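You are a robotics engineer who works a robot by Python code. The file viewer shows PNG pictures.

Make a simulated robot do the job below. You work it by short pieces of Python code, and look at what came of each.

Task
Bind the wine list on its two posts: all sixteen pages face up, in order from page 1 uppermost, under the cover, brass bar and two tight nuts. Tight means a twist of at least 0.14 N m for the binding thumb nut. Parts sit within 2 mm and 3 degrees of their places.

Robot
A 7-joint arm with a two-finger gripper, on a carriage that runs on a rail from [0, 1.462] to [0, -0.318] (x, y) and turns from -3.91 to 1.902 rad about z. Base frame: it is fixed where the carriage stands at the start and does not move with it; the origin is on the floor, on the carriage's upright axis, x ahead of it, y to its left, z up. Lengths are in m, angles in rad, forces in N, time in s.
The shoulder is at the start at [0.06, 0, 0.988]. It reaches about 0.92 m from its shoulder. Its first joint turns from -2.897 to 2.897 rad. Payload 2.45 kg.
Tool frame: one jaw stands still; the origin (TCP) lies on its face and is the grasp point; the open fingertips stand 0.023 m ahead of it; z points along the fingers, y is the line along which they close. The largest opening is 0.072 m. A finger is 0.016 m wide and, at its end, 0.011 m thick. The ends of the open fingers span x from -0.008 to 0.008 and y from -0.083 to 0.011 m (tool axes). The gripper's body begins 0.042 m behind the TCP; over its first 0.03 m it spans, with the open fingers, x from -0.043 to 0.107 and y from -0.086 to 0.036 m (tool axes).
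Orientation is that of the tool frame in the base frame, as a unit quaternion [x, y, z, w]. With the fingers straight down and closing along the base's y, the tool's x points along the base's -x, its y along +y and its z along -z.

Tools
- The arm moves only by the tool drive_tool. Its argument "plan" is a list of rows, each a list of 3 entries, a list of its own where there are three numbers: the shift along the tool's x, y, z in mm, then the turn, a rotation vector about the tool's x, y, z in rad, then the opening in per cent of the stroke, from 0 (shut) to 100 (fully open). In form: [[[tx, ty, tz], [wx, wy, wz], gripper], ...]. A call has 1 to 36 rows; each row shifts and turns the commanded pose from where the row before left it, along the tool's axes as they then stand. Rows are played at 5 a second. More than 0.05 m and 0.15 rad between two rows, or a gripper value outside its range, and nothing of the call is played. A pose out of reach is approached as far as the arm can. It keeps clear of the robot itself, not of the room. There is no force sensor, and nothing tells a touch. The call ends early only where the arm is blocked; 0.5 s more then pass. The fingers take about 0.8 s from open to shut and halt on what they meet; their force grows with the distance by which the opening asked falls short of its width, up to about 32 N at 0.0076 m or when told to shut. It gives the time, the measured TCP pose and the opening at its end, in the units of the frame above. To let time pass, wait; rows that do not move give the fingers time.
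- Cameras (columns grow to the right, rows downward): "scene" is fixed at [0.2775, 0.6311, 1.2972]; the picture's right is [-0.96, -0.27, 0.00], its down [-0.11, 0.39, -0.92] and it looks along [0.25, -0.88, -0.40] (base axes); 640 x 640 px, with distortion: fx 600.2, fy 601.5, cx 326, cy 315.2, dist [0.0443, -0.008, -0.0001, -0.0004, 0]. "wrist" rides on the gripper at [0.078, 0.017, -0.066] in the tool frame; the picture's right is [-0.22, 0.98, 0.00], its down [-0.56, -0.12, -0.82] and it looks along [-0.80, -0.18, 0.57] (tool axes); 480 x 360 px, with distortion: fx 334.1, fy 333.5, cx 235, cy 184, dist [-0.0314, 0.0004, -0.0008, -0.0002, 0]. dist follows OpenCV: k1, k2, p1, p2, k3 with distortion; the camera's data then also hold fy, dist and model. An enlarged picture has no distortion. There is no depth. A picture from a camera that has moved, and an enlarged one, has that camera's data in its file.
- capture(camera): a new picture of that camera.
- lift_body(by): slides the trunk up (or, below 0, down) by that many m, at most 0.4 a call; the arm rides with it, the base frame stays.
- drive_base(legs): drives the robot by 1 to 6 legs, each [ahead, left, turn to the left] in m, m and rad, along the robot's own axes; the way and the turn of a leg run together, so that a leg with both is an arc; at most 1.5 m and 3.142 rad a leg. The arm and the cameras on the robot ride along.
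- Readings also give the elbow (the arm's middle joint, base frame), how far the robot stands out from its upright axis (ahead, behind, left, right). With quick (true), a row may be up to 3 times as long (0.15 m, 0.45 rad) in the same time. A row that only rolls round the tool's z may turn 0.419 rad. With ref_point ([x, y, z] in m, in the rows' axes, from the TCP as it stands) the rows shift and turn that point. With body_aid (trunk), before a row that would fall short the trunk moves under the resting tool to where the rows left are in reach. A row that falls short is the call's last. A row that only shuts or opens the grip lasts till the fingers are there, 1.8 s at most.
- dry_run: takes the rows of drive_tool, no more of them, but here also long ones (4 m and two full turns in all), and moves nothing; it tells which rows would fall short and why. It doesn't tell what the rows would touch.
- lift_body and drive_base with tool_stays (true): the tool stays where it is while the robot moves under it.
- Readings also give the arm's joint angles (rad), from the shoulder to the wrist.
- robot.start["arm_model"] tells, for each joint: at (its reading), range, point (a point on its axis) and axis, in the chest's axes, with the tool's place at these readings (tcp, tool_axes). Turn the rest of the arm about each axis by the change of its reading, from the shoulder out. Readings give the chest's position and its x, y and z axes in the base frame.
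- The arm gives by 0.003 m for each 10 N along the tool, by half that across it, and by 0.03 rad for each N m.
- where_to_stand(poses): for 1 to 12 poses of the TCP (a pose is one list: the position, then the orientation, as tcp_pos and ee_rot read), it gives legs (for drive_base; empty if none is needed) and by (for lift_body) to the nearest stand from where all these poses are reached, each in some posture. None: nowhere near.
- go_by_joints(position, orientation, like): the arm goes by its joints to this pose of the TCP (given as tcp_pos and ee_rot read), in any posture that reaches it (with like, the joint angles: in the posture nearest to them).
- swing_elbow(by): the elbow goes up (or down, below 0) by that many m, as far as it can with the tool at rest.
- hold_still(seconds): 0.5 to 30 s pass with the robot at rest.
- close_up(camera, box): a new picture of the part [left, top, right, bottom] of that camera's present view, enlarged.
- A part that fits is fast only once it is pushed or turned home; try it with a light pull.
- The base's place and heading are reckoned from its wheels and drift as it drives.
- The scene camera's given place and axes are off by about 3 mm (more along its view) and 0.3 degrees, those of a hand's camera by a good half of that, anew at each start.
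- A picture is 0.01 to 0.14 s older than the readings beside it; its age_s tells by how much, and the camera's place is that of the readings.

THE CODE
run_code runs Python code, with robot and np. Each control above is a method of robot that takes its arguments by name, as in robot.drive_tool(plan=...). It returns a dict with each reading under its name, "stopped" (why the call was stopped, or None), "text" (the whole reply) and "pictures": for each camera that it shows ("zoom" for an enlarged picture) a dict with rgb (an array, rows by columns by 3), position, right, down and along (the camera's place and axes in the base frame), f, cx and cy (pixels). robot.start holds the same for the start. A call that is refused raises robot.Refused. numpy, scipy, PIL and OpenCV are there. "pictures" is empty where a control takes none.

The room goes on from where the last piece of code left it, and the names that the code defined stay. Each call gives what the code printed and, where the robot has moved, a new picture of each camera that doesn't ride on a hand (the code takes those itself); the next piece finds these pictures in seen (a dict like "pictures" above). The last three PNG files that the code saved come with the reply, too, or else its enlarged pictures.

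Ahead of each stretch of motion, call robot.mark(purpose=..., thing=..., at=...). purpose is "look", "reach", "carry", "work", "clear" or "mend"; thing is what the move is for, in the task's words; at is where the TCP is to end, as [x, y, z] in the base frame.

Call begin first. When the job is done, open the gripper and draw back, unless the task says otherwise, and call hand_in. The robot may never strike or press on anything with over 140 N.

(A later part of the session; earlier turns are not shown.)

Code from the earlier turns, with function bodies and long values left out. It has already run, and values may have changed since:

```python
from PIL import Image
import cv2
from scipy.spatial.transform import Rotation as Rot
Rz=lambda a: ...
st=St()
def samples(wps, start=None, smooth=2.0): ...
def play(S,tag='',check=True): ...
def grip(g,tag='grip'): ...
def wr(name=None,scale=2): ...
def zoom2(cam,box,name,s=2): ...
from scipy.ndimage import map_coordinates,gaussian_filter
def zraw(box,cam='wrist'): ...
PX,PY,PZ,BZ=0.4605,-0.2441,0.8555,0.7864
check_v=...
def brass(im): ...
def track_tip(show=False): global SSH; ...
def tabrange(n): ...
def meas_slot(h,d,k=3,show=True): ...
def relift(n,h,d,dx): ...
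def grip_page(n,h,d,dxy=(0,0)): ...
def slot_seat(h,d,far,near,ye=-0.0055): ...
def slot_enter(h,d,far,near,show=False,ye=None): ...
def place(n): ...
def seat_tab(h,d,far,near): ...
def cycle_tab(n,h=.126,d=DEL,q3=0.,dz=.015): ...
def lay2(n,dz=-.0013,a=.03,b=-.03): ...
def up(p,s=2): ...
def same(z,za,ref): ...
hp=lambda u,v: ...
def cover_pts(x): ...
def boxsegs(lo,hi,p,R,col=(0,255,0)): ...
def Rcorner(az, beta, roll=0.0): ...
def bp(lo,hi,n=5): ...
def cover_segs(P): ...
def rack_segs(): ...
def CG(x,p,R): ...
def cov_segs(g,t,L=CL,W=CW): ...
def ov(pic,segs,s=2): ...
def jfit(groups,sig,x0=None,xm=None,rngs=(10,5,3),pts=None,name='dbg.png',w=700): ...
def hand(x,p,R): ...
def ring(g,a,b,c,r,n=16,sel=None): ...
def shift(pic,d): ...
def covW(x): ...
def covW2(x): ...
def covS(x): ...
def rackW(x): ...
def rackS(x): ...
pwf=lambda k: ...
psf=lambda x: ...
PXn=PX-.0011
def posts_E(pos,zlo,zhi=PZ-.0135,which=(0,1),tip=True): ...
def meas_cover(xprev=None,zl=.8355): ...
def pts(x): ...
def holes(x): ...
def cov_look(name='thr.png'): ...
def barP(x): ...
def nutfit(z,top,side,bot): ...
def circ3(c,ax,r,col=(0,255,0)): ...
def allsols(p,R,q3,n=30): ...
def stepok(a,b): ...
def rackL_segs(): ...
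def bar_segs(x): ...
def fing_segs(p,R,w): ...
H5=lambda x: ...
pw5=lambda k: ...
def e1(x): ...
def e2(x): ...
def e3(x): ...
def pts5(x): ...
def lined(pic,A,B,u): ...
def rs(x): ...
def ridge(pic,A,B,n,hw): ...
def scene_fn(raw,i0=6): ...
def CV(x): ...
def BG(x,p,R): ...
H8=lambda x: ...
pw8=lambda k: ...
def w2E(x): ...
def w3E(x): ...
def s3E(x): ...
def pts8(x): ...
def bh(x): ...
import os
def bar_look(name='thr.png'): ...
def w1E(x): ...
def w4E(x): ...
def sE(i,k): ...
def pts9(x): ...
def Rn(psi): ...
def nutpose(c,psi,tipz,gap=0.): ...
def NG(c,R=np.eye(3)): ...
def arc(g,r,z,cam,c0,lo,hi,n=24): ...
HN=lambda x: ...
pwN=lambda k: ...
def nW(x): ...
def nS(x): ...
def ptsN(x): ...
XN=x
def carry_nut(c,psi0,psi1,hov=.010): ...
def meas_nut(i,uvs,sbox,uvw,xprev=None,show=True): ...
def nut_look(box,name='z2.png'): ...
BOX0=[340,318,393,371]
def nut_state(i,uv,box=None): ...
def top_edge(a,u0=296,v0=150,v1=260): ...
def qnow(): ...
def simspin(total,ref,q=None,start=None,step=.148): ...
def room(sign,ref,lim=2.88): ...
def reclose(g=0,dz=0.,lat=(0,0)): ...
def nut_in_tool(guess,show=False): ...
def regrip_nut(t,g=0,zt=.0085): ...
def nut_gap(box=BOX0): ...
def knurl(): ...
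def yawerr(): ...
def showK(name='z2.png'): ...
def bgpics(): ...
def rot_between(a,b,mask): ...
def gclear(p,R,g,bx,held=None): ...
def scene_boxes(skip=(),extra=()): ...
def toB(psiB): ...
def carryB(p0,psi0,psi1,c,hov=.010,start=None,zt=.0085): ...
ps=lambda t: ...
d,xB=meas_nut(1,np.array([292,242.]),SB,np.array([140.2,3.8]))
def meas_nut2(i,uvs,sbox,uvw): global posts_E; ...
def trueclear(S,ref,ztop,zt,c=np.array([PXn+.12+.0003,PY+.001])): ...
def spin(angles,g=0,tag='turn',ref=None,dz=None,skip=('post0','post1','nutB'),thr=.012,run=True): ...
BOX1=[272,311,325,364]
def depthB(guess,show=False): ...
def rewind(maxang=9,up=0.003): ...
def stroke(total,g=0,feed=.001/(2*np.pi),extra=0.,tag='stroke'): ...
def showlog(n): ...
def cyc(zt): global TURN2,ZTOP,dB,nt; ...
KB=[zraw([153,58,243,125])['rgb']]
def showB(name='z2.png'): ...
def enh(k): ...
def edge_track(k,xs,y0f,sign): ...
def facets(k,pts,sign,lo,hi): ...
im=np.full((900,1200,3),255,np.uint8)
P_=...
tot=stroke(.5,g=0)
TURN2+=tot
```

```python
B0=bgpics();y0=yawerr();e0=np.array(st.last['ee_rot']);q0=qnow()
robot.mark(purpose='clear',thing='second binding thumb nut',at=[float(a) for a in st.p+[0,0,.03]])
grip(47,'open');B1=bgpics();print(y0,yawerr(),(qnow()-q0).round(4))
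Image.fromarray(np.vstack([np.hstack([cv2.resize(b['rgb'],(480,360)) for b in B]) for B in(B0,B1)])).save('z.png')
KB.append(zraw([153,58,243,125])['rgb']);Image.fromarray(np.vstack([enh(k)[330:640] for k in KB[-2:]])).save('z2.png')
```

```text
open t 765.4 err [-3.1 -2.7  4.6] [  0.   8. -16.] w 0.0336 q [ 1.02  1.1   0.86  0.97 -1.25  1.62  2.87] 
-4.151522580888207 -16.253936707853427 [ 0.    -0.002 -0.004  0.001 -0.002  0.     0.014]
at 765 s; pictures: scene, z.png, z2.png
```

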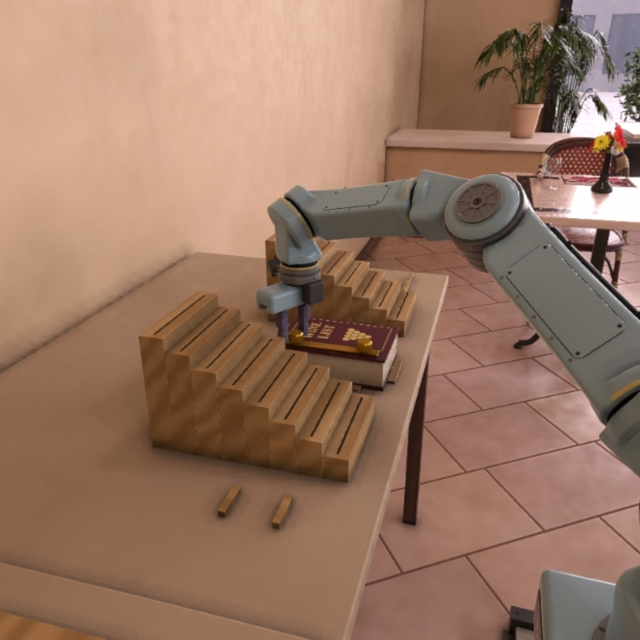

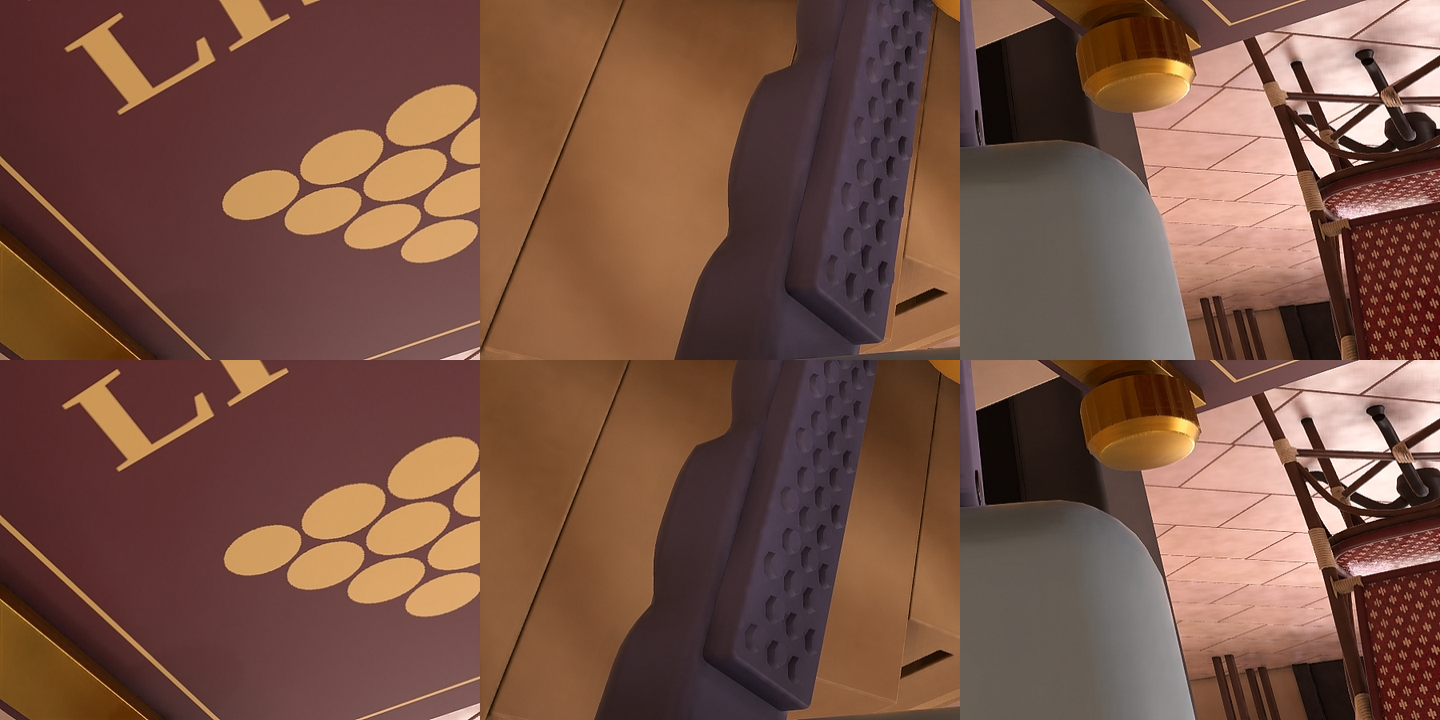

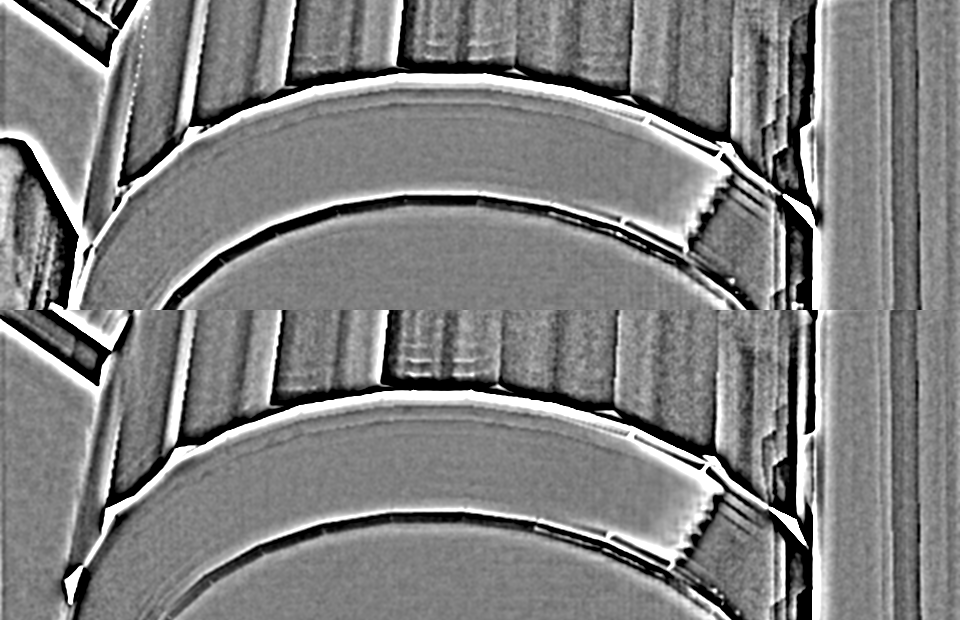

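```python
p0=st.p.copy();p1=p0+st.R@[0,.0035,0];Re=Rz(.25)@st.R
S=samples([(p1,st.R,50,.006),(p1+[0,0,.03],st.R,55,.022),(p1+[-.005,-.02,.09],Rz(.1)@st.R,75),(p1+[-.015,-.05,.16],Re,100)],smooth=1.5)
check_v(S,skip=('post0','post1','nutB'),tag='clear',thr=.05);assert st.margin>.05
robot.mark(purpose='clear',thing='bound wine list',at=[float(a) for a in S[-1][0]])
play(S,'clear')
wr('w.png');zoom2('scene',[275,295,410,400],'z.png',2)
```

```text
clear 7 rows q [ 1.13  1.47  1.98  0.99 -1.21  0.86  1.28] lim j4 -0.32 |j6|min 0.86 vmax 1.84 {'fix': (11, 'stack', 0), 'mov': (12, 'stack', 0), 'body': (19, 'rackL5', 0)}
Traceback (most recent call last):
  File "code204", line 3, in <module>
    check_v(S,skip=('post0','post1','nutB'),tag='clear',thr=.05);assert st.margin>.05
                                                                        ^^^^^^^^^^^^^
AssertionError
at 765 s; pictures: none, as the robot has not moved
```

```python
S=samples([(p1,st.R,50,.006),(p1+[0,0,.03],st.R,55,.022),(p1+[-.03,0,.075],Rz(.08)@st.R,75),(p1+[-.13,.02,.14],Re,100)],smooth=1.5)
check_v(S,skip=('post0','post1','nutB'),tag='clear',thr=.05);assert st.margin>.05 and min(v[0] for v in st.worst.values())>.008
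robot.mark(purpose='clear',thing='bound wine list',at=[float(a) for a in S[-1][0]])
play(S,'clear')
wr('w.png');zz=zoom2('scene',[275,285,410,420],'z.png',2)
```

```text
clear 8 rows q [ 1.05  1.52  1.43  0.77 -1.19  1.31  0.66] lim j2 0.13 |j6|min 1.26 vmax 1.84 {'fix': (11, 'stack', 0), 'mov': (12, 'stack', 0), 'body': (19, 'rackL5', 0)}
clear t 767.5 err [-2.2  0.4  5.6] [-1.  6. -9.] w 0.0697 q [ 1.37  0.73  1.01  1.35 -1.12  1.67  2.55]
at 767 s; pictures: scene, w.png, z.png
```

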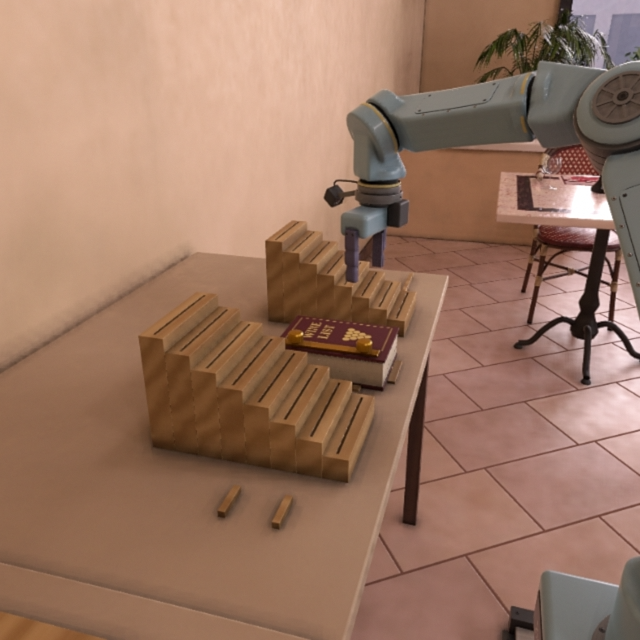

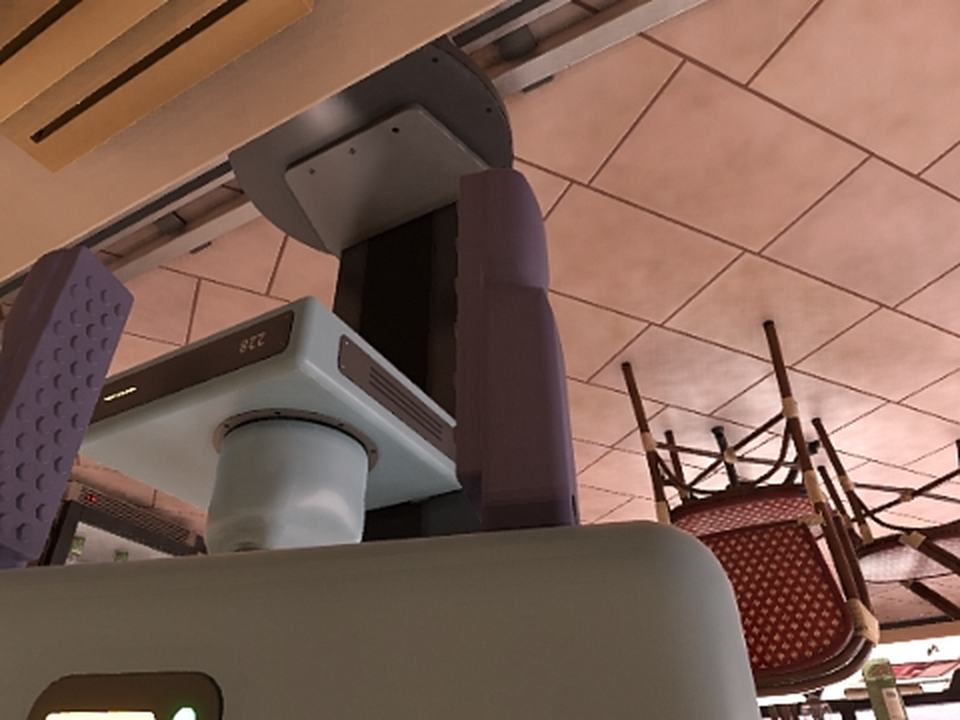

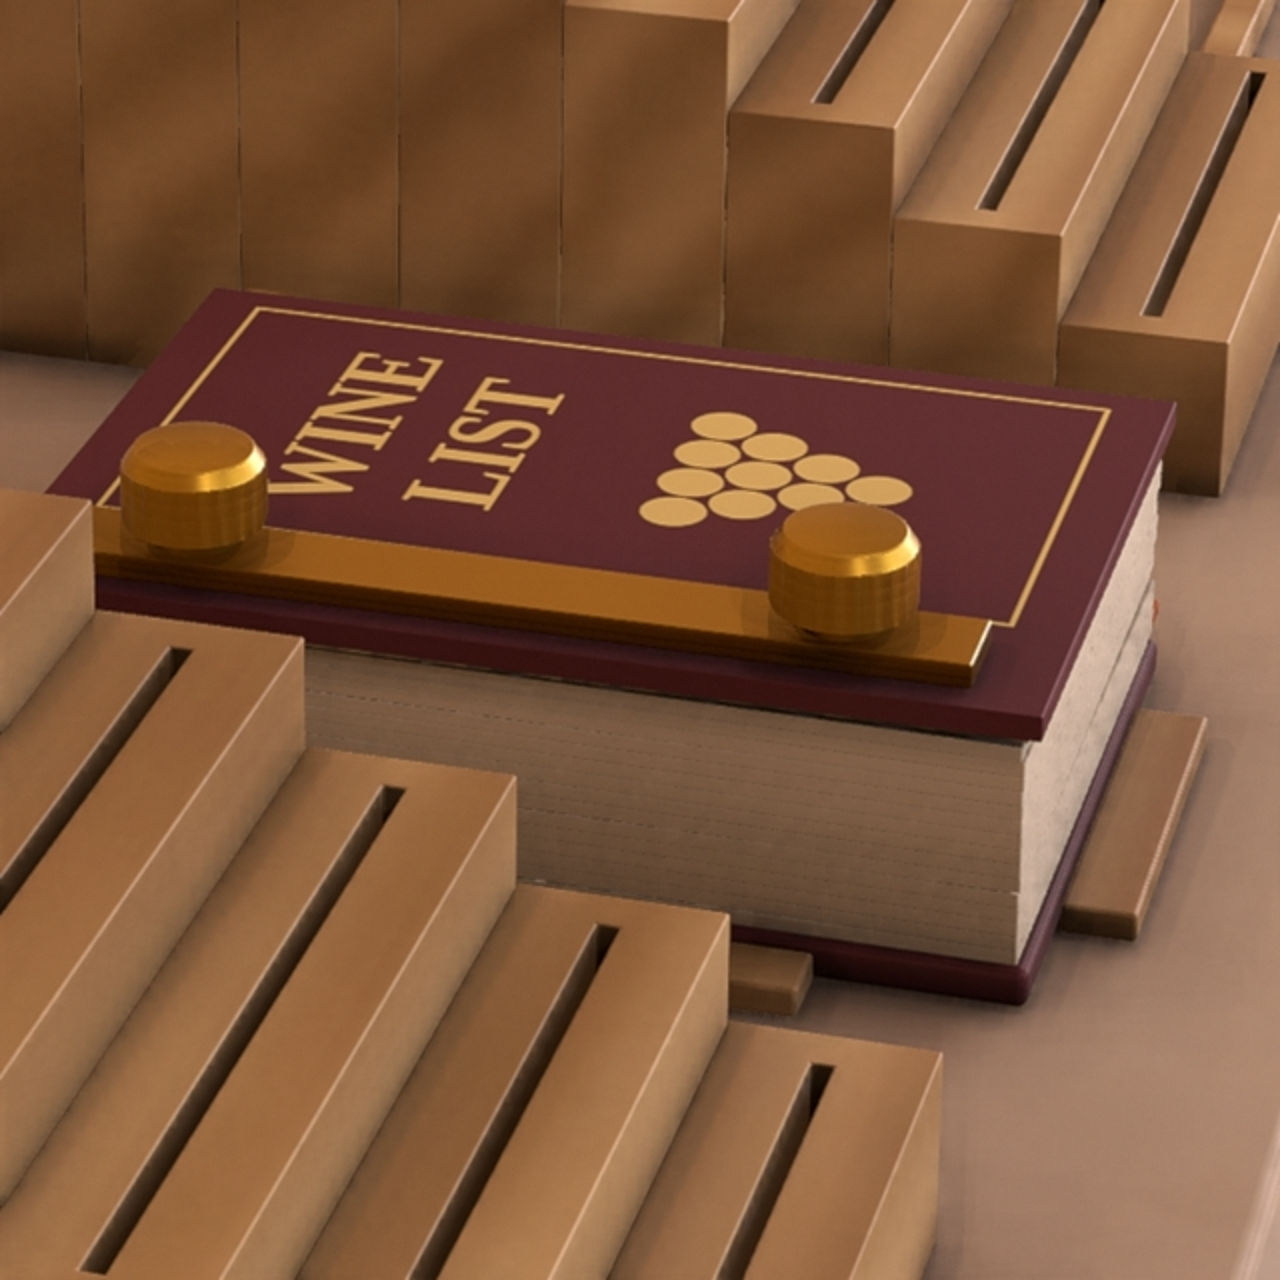

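```python
A_=[zraw(b,'scene')['rgb'] for b in([276,320,316,360],[345,328,385,368])]
Image.fromarray(np.hstack(A_)).save('z.png')
zz=zoom2('scene',[345,320,420,395],'z2.png',2)
dB=depthB(.0113)
def depthA(guess):
    raw=zraw(BOX0,'scene');ps=scene_fn(raw)(xB);sp=np.array(raw['position']);c0=np.array([PXn,PY,PZ]);rt,rb,ch,kb=XN[9:13]
    def nS(x):
        g=NG(c0+[x[0],0,x[1]+.01794]);return arc(g,rt,0,sp,c0,2.2,3.2,n=36)+arc(g,rt,0,sp,c0,0,.8,n=36)+arc(g,rb,-ch,sp,c0,0,.7,n=36)
    for d0 in(0,-.0005,.0005):
        x,C,info=jfit([(raw,lambda x:ps,nS,.8,.6)],[.002,.01],[0,-guess+d0],None,rngs=(9,4,3),w=640,name='dbg0.png');print('near',(x*1000).round(2))
    os.remove('dbg0.png')
depthA(.0113)
zz=zoom2('scene',[90,190,470,570],'s.png',2)
```

```text
nut dx 0.62 depth [11.01 11.17 11.01]
near [  0.35 -11.24]
near [ -0.2 -11.5]
near [  0.26 -11.18]
at 767 s; pictures: z.png, z2.png, s.png
```

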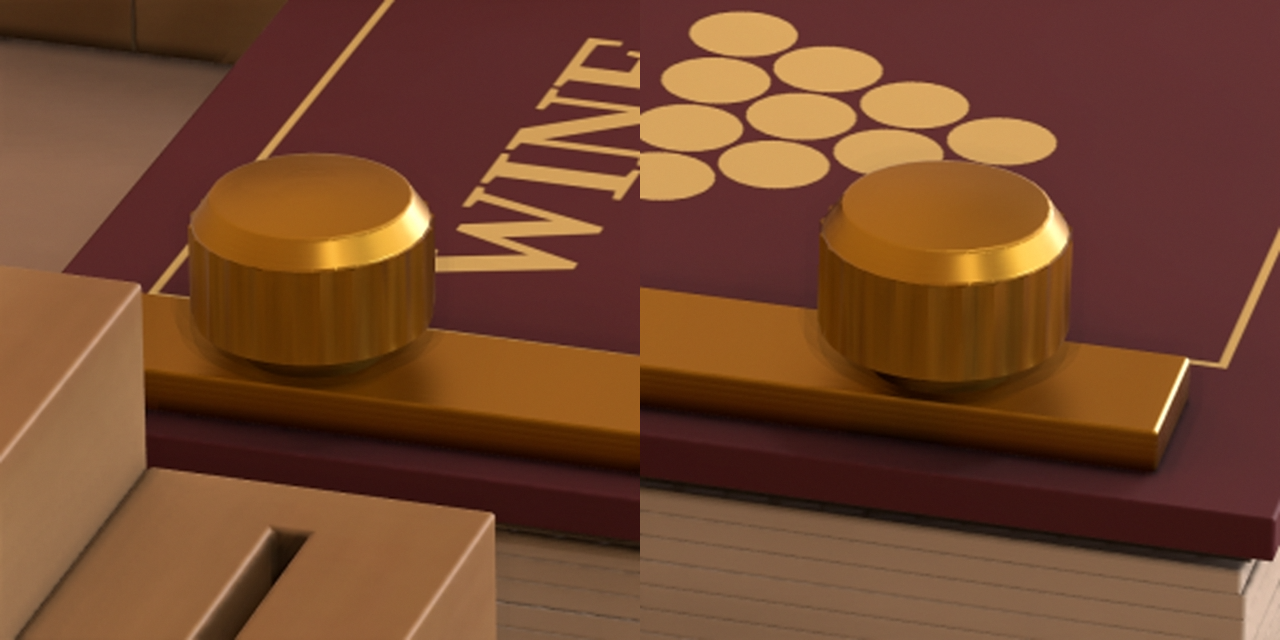

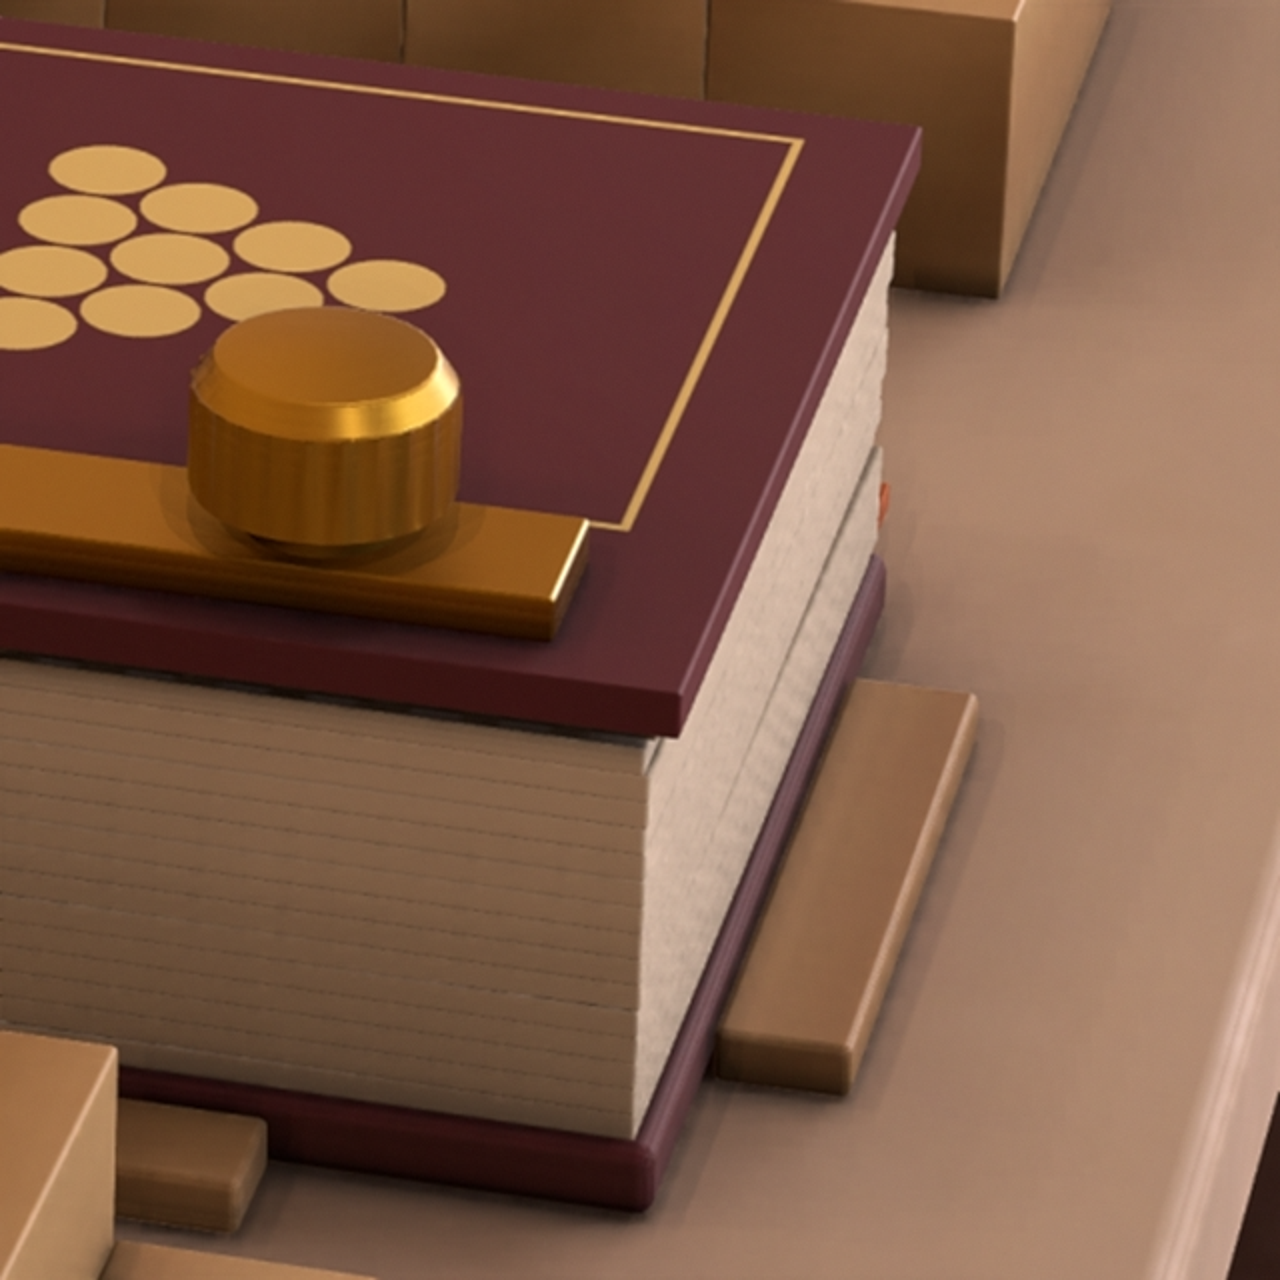

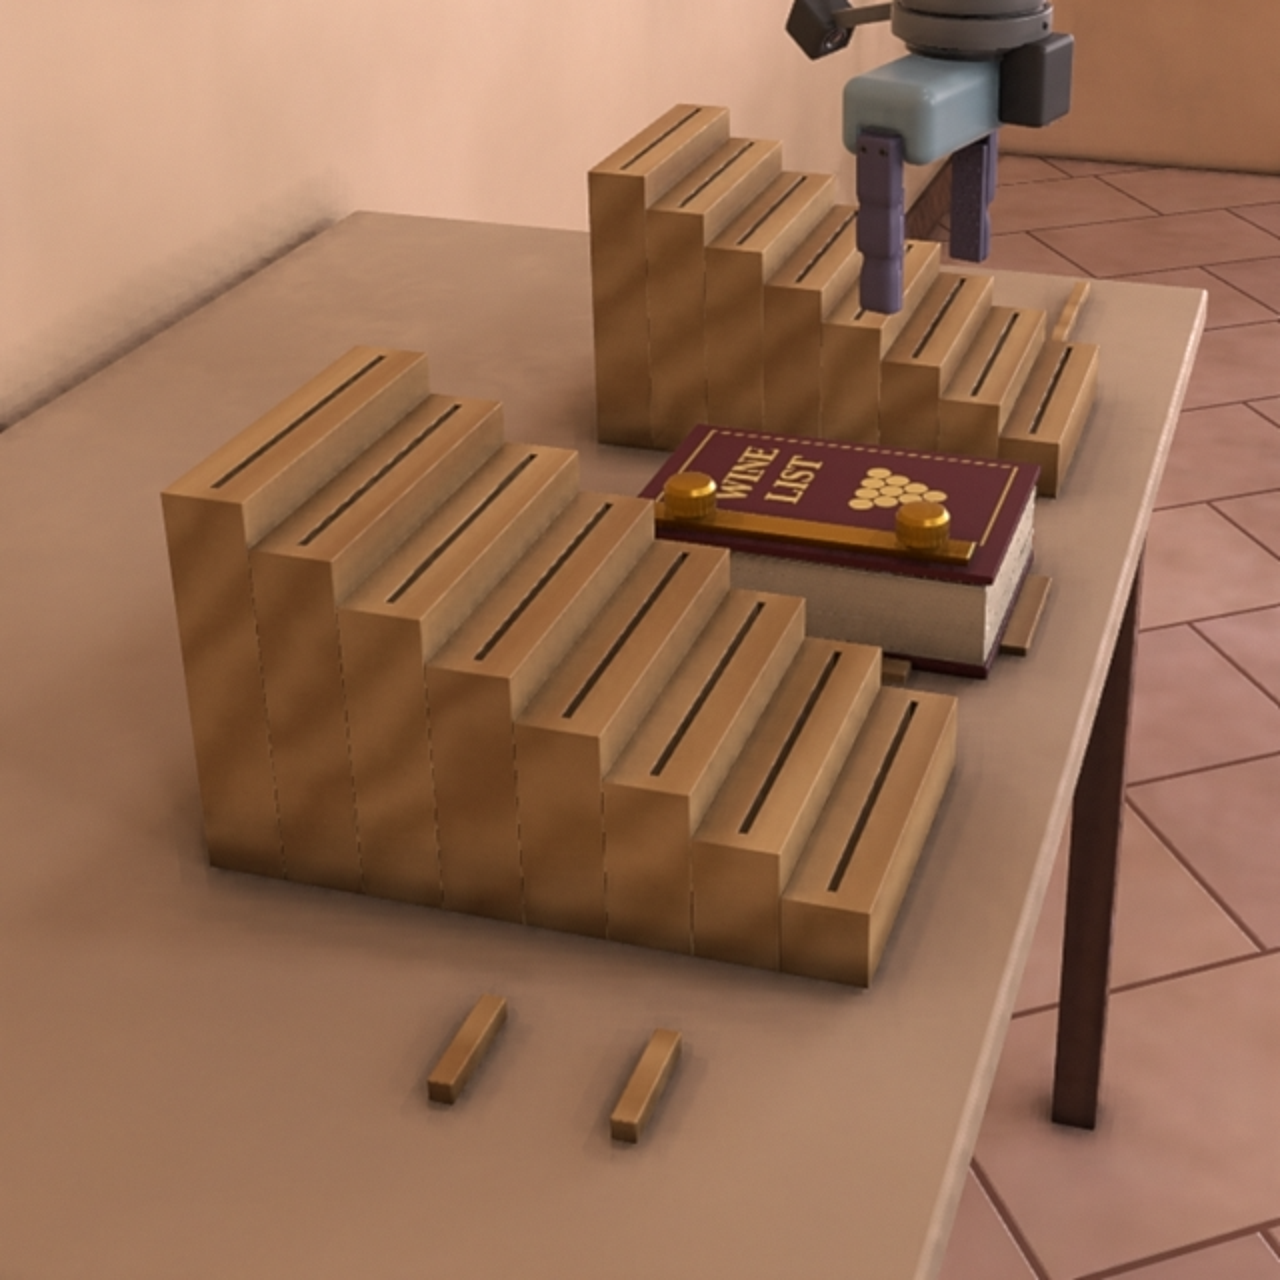

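Request:
hand_in()

```text
Handed in.
```

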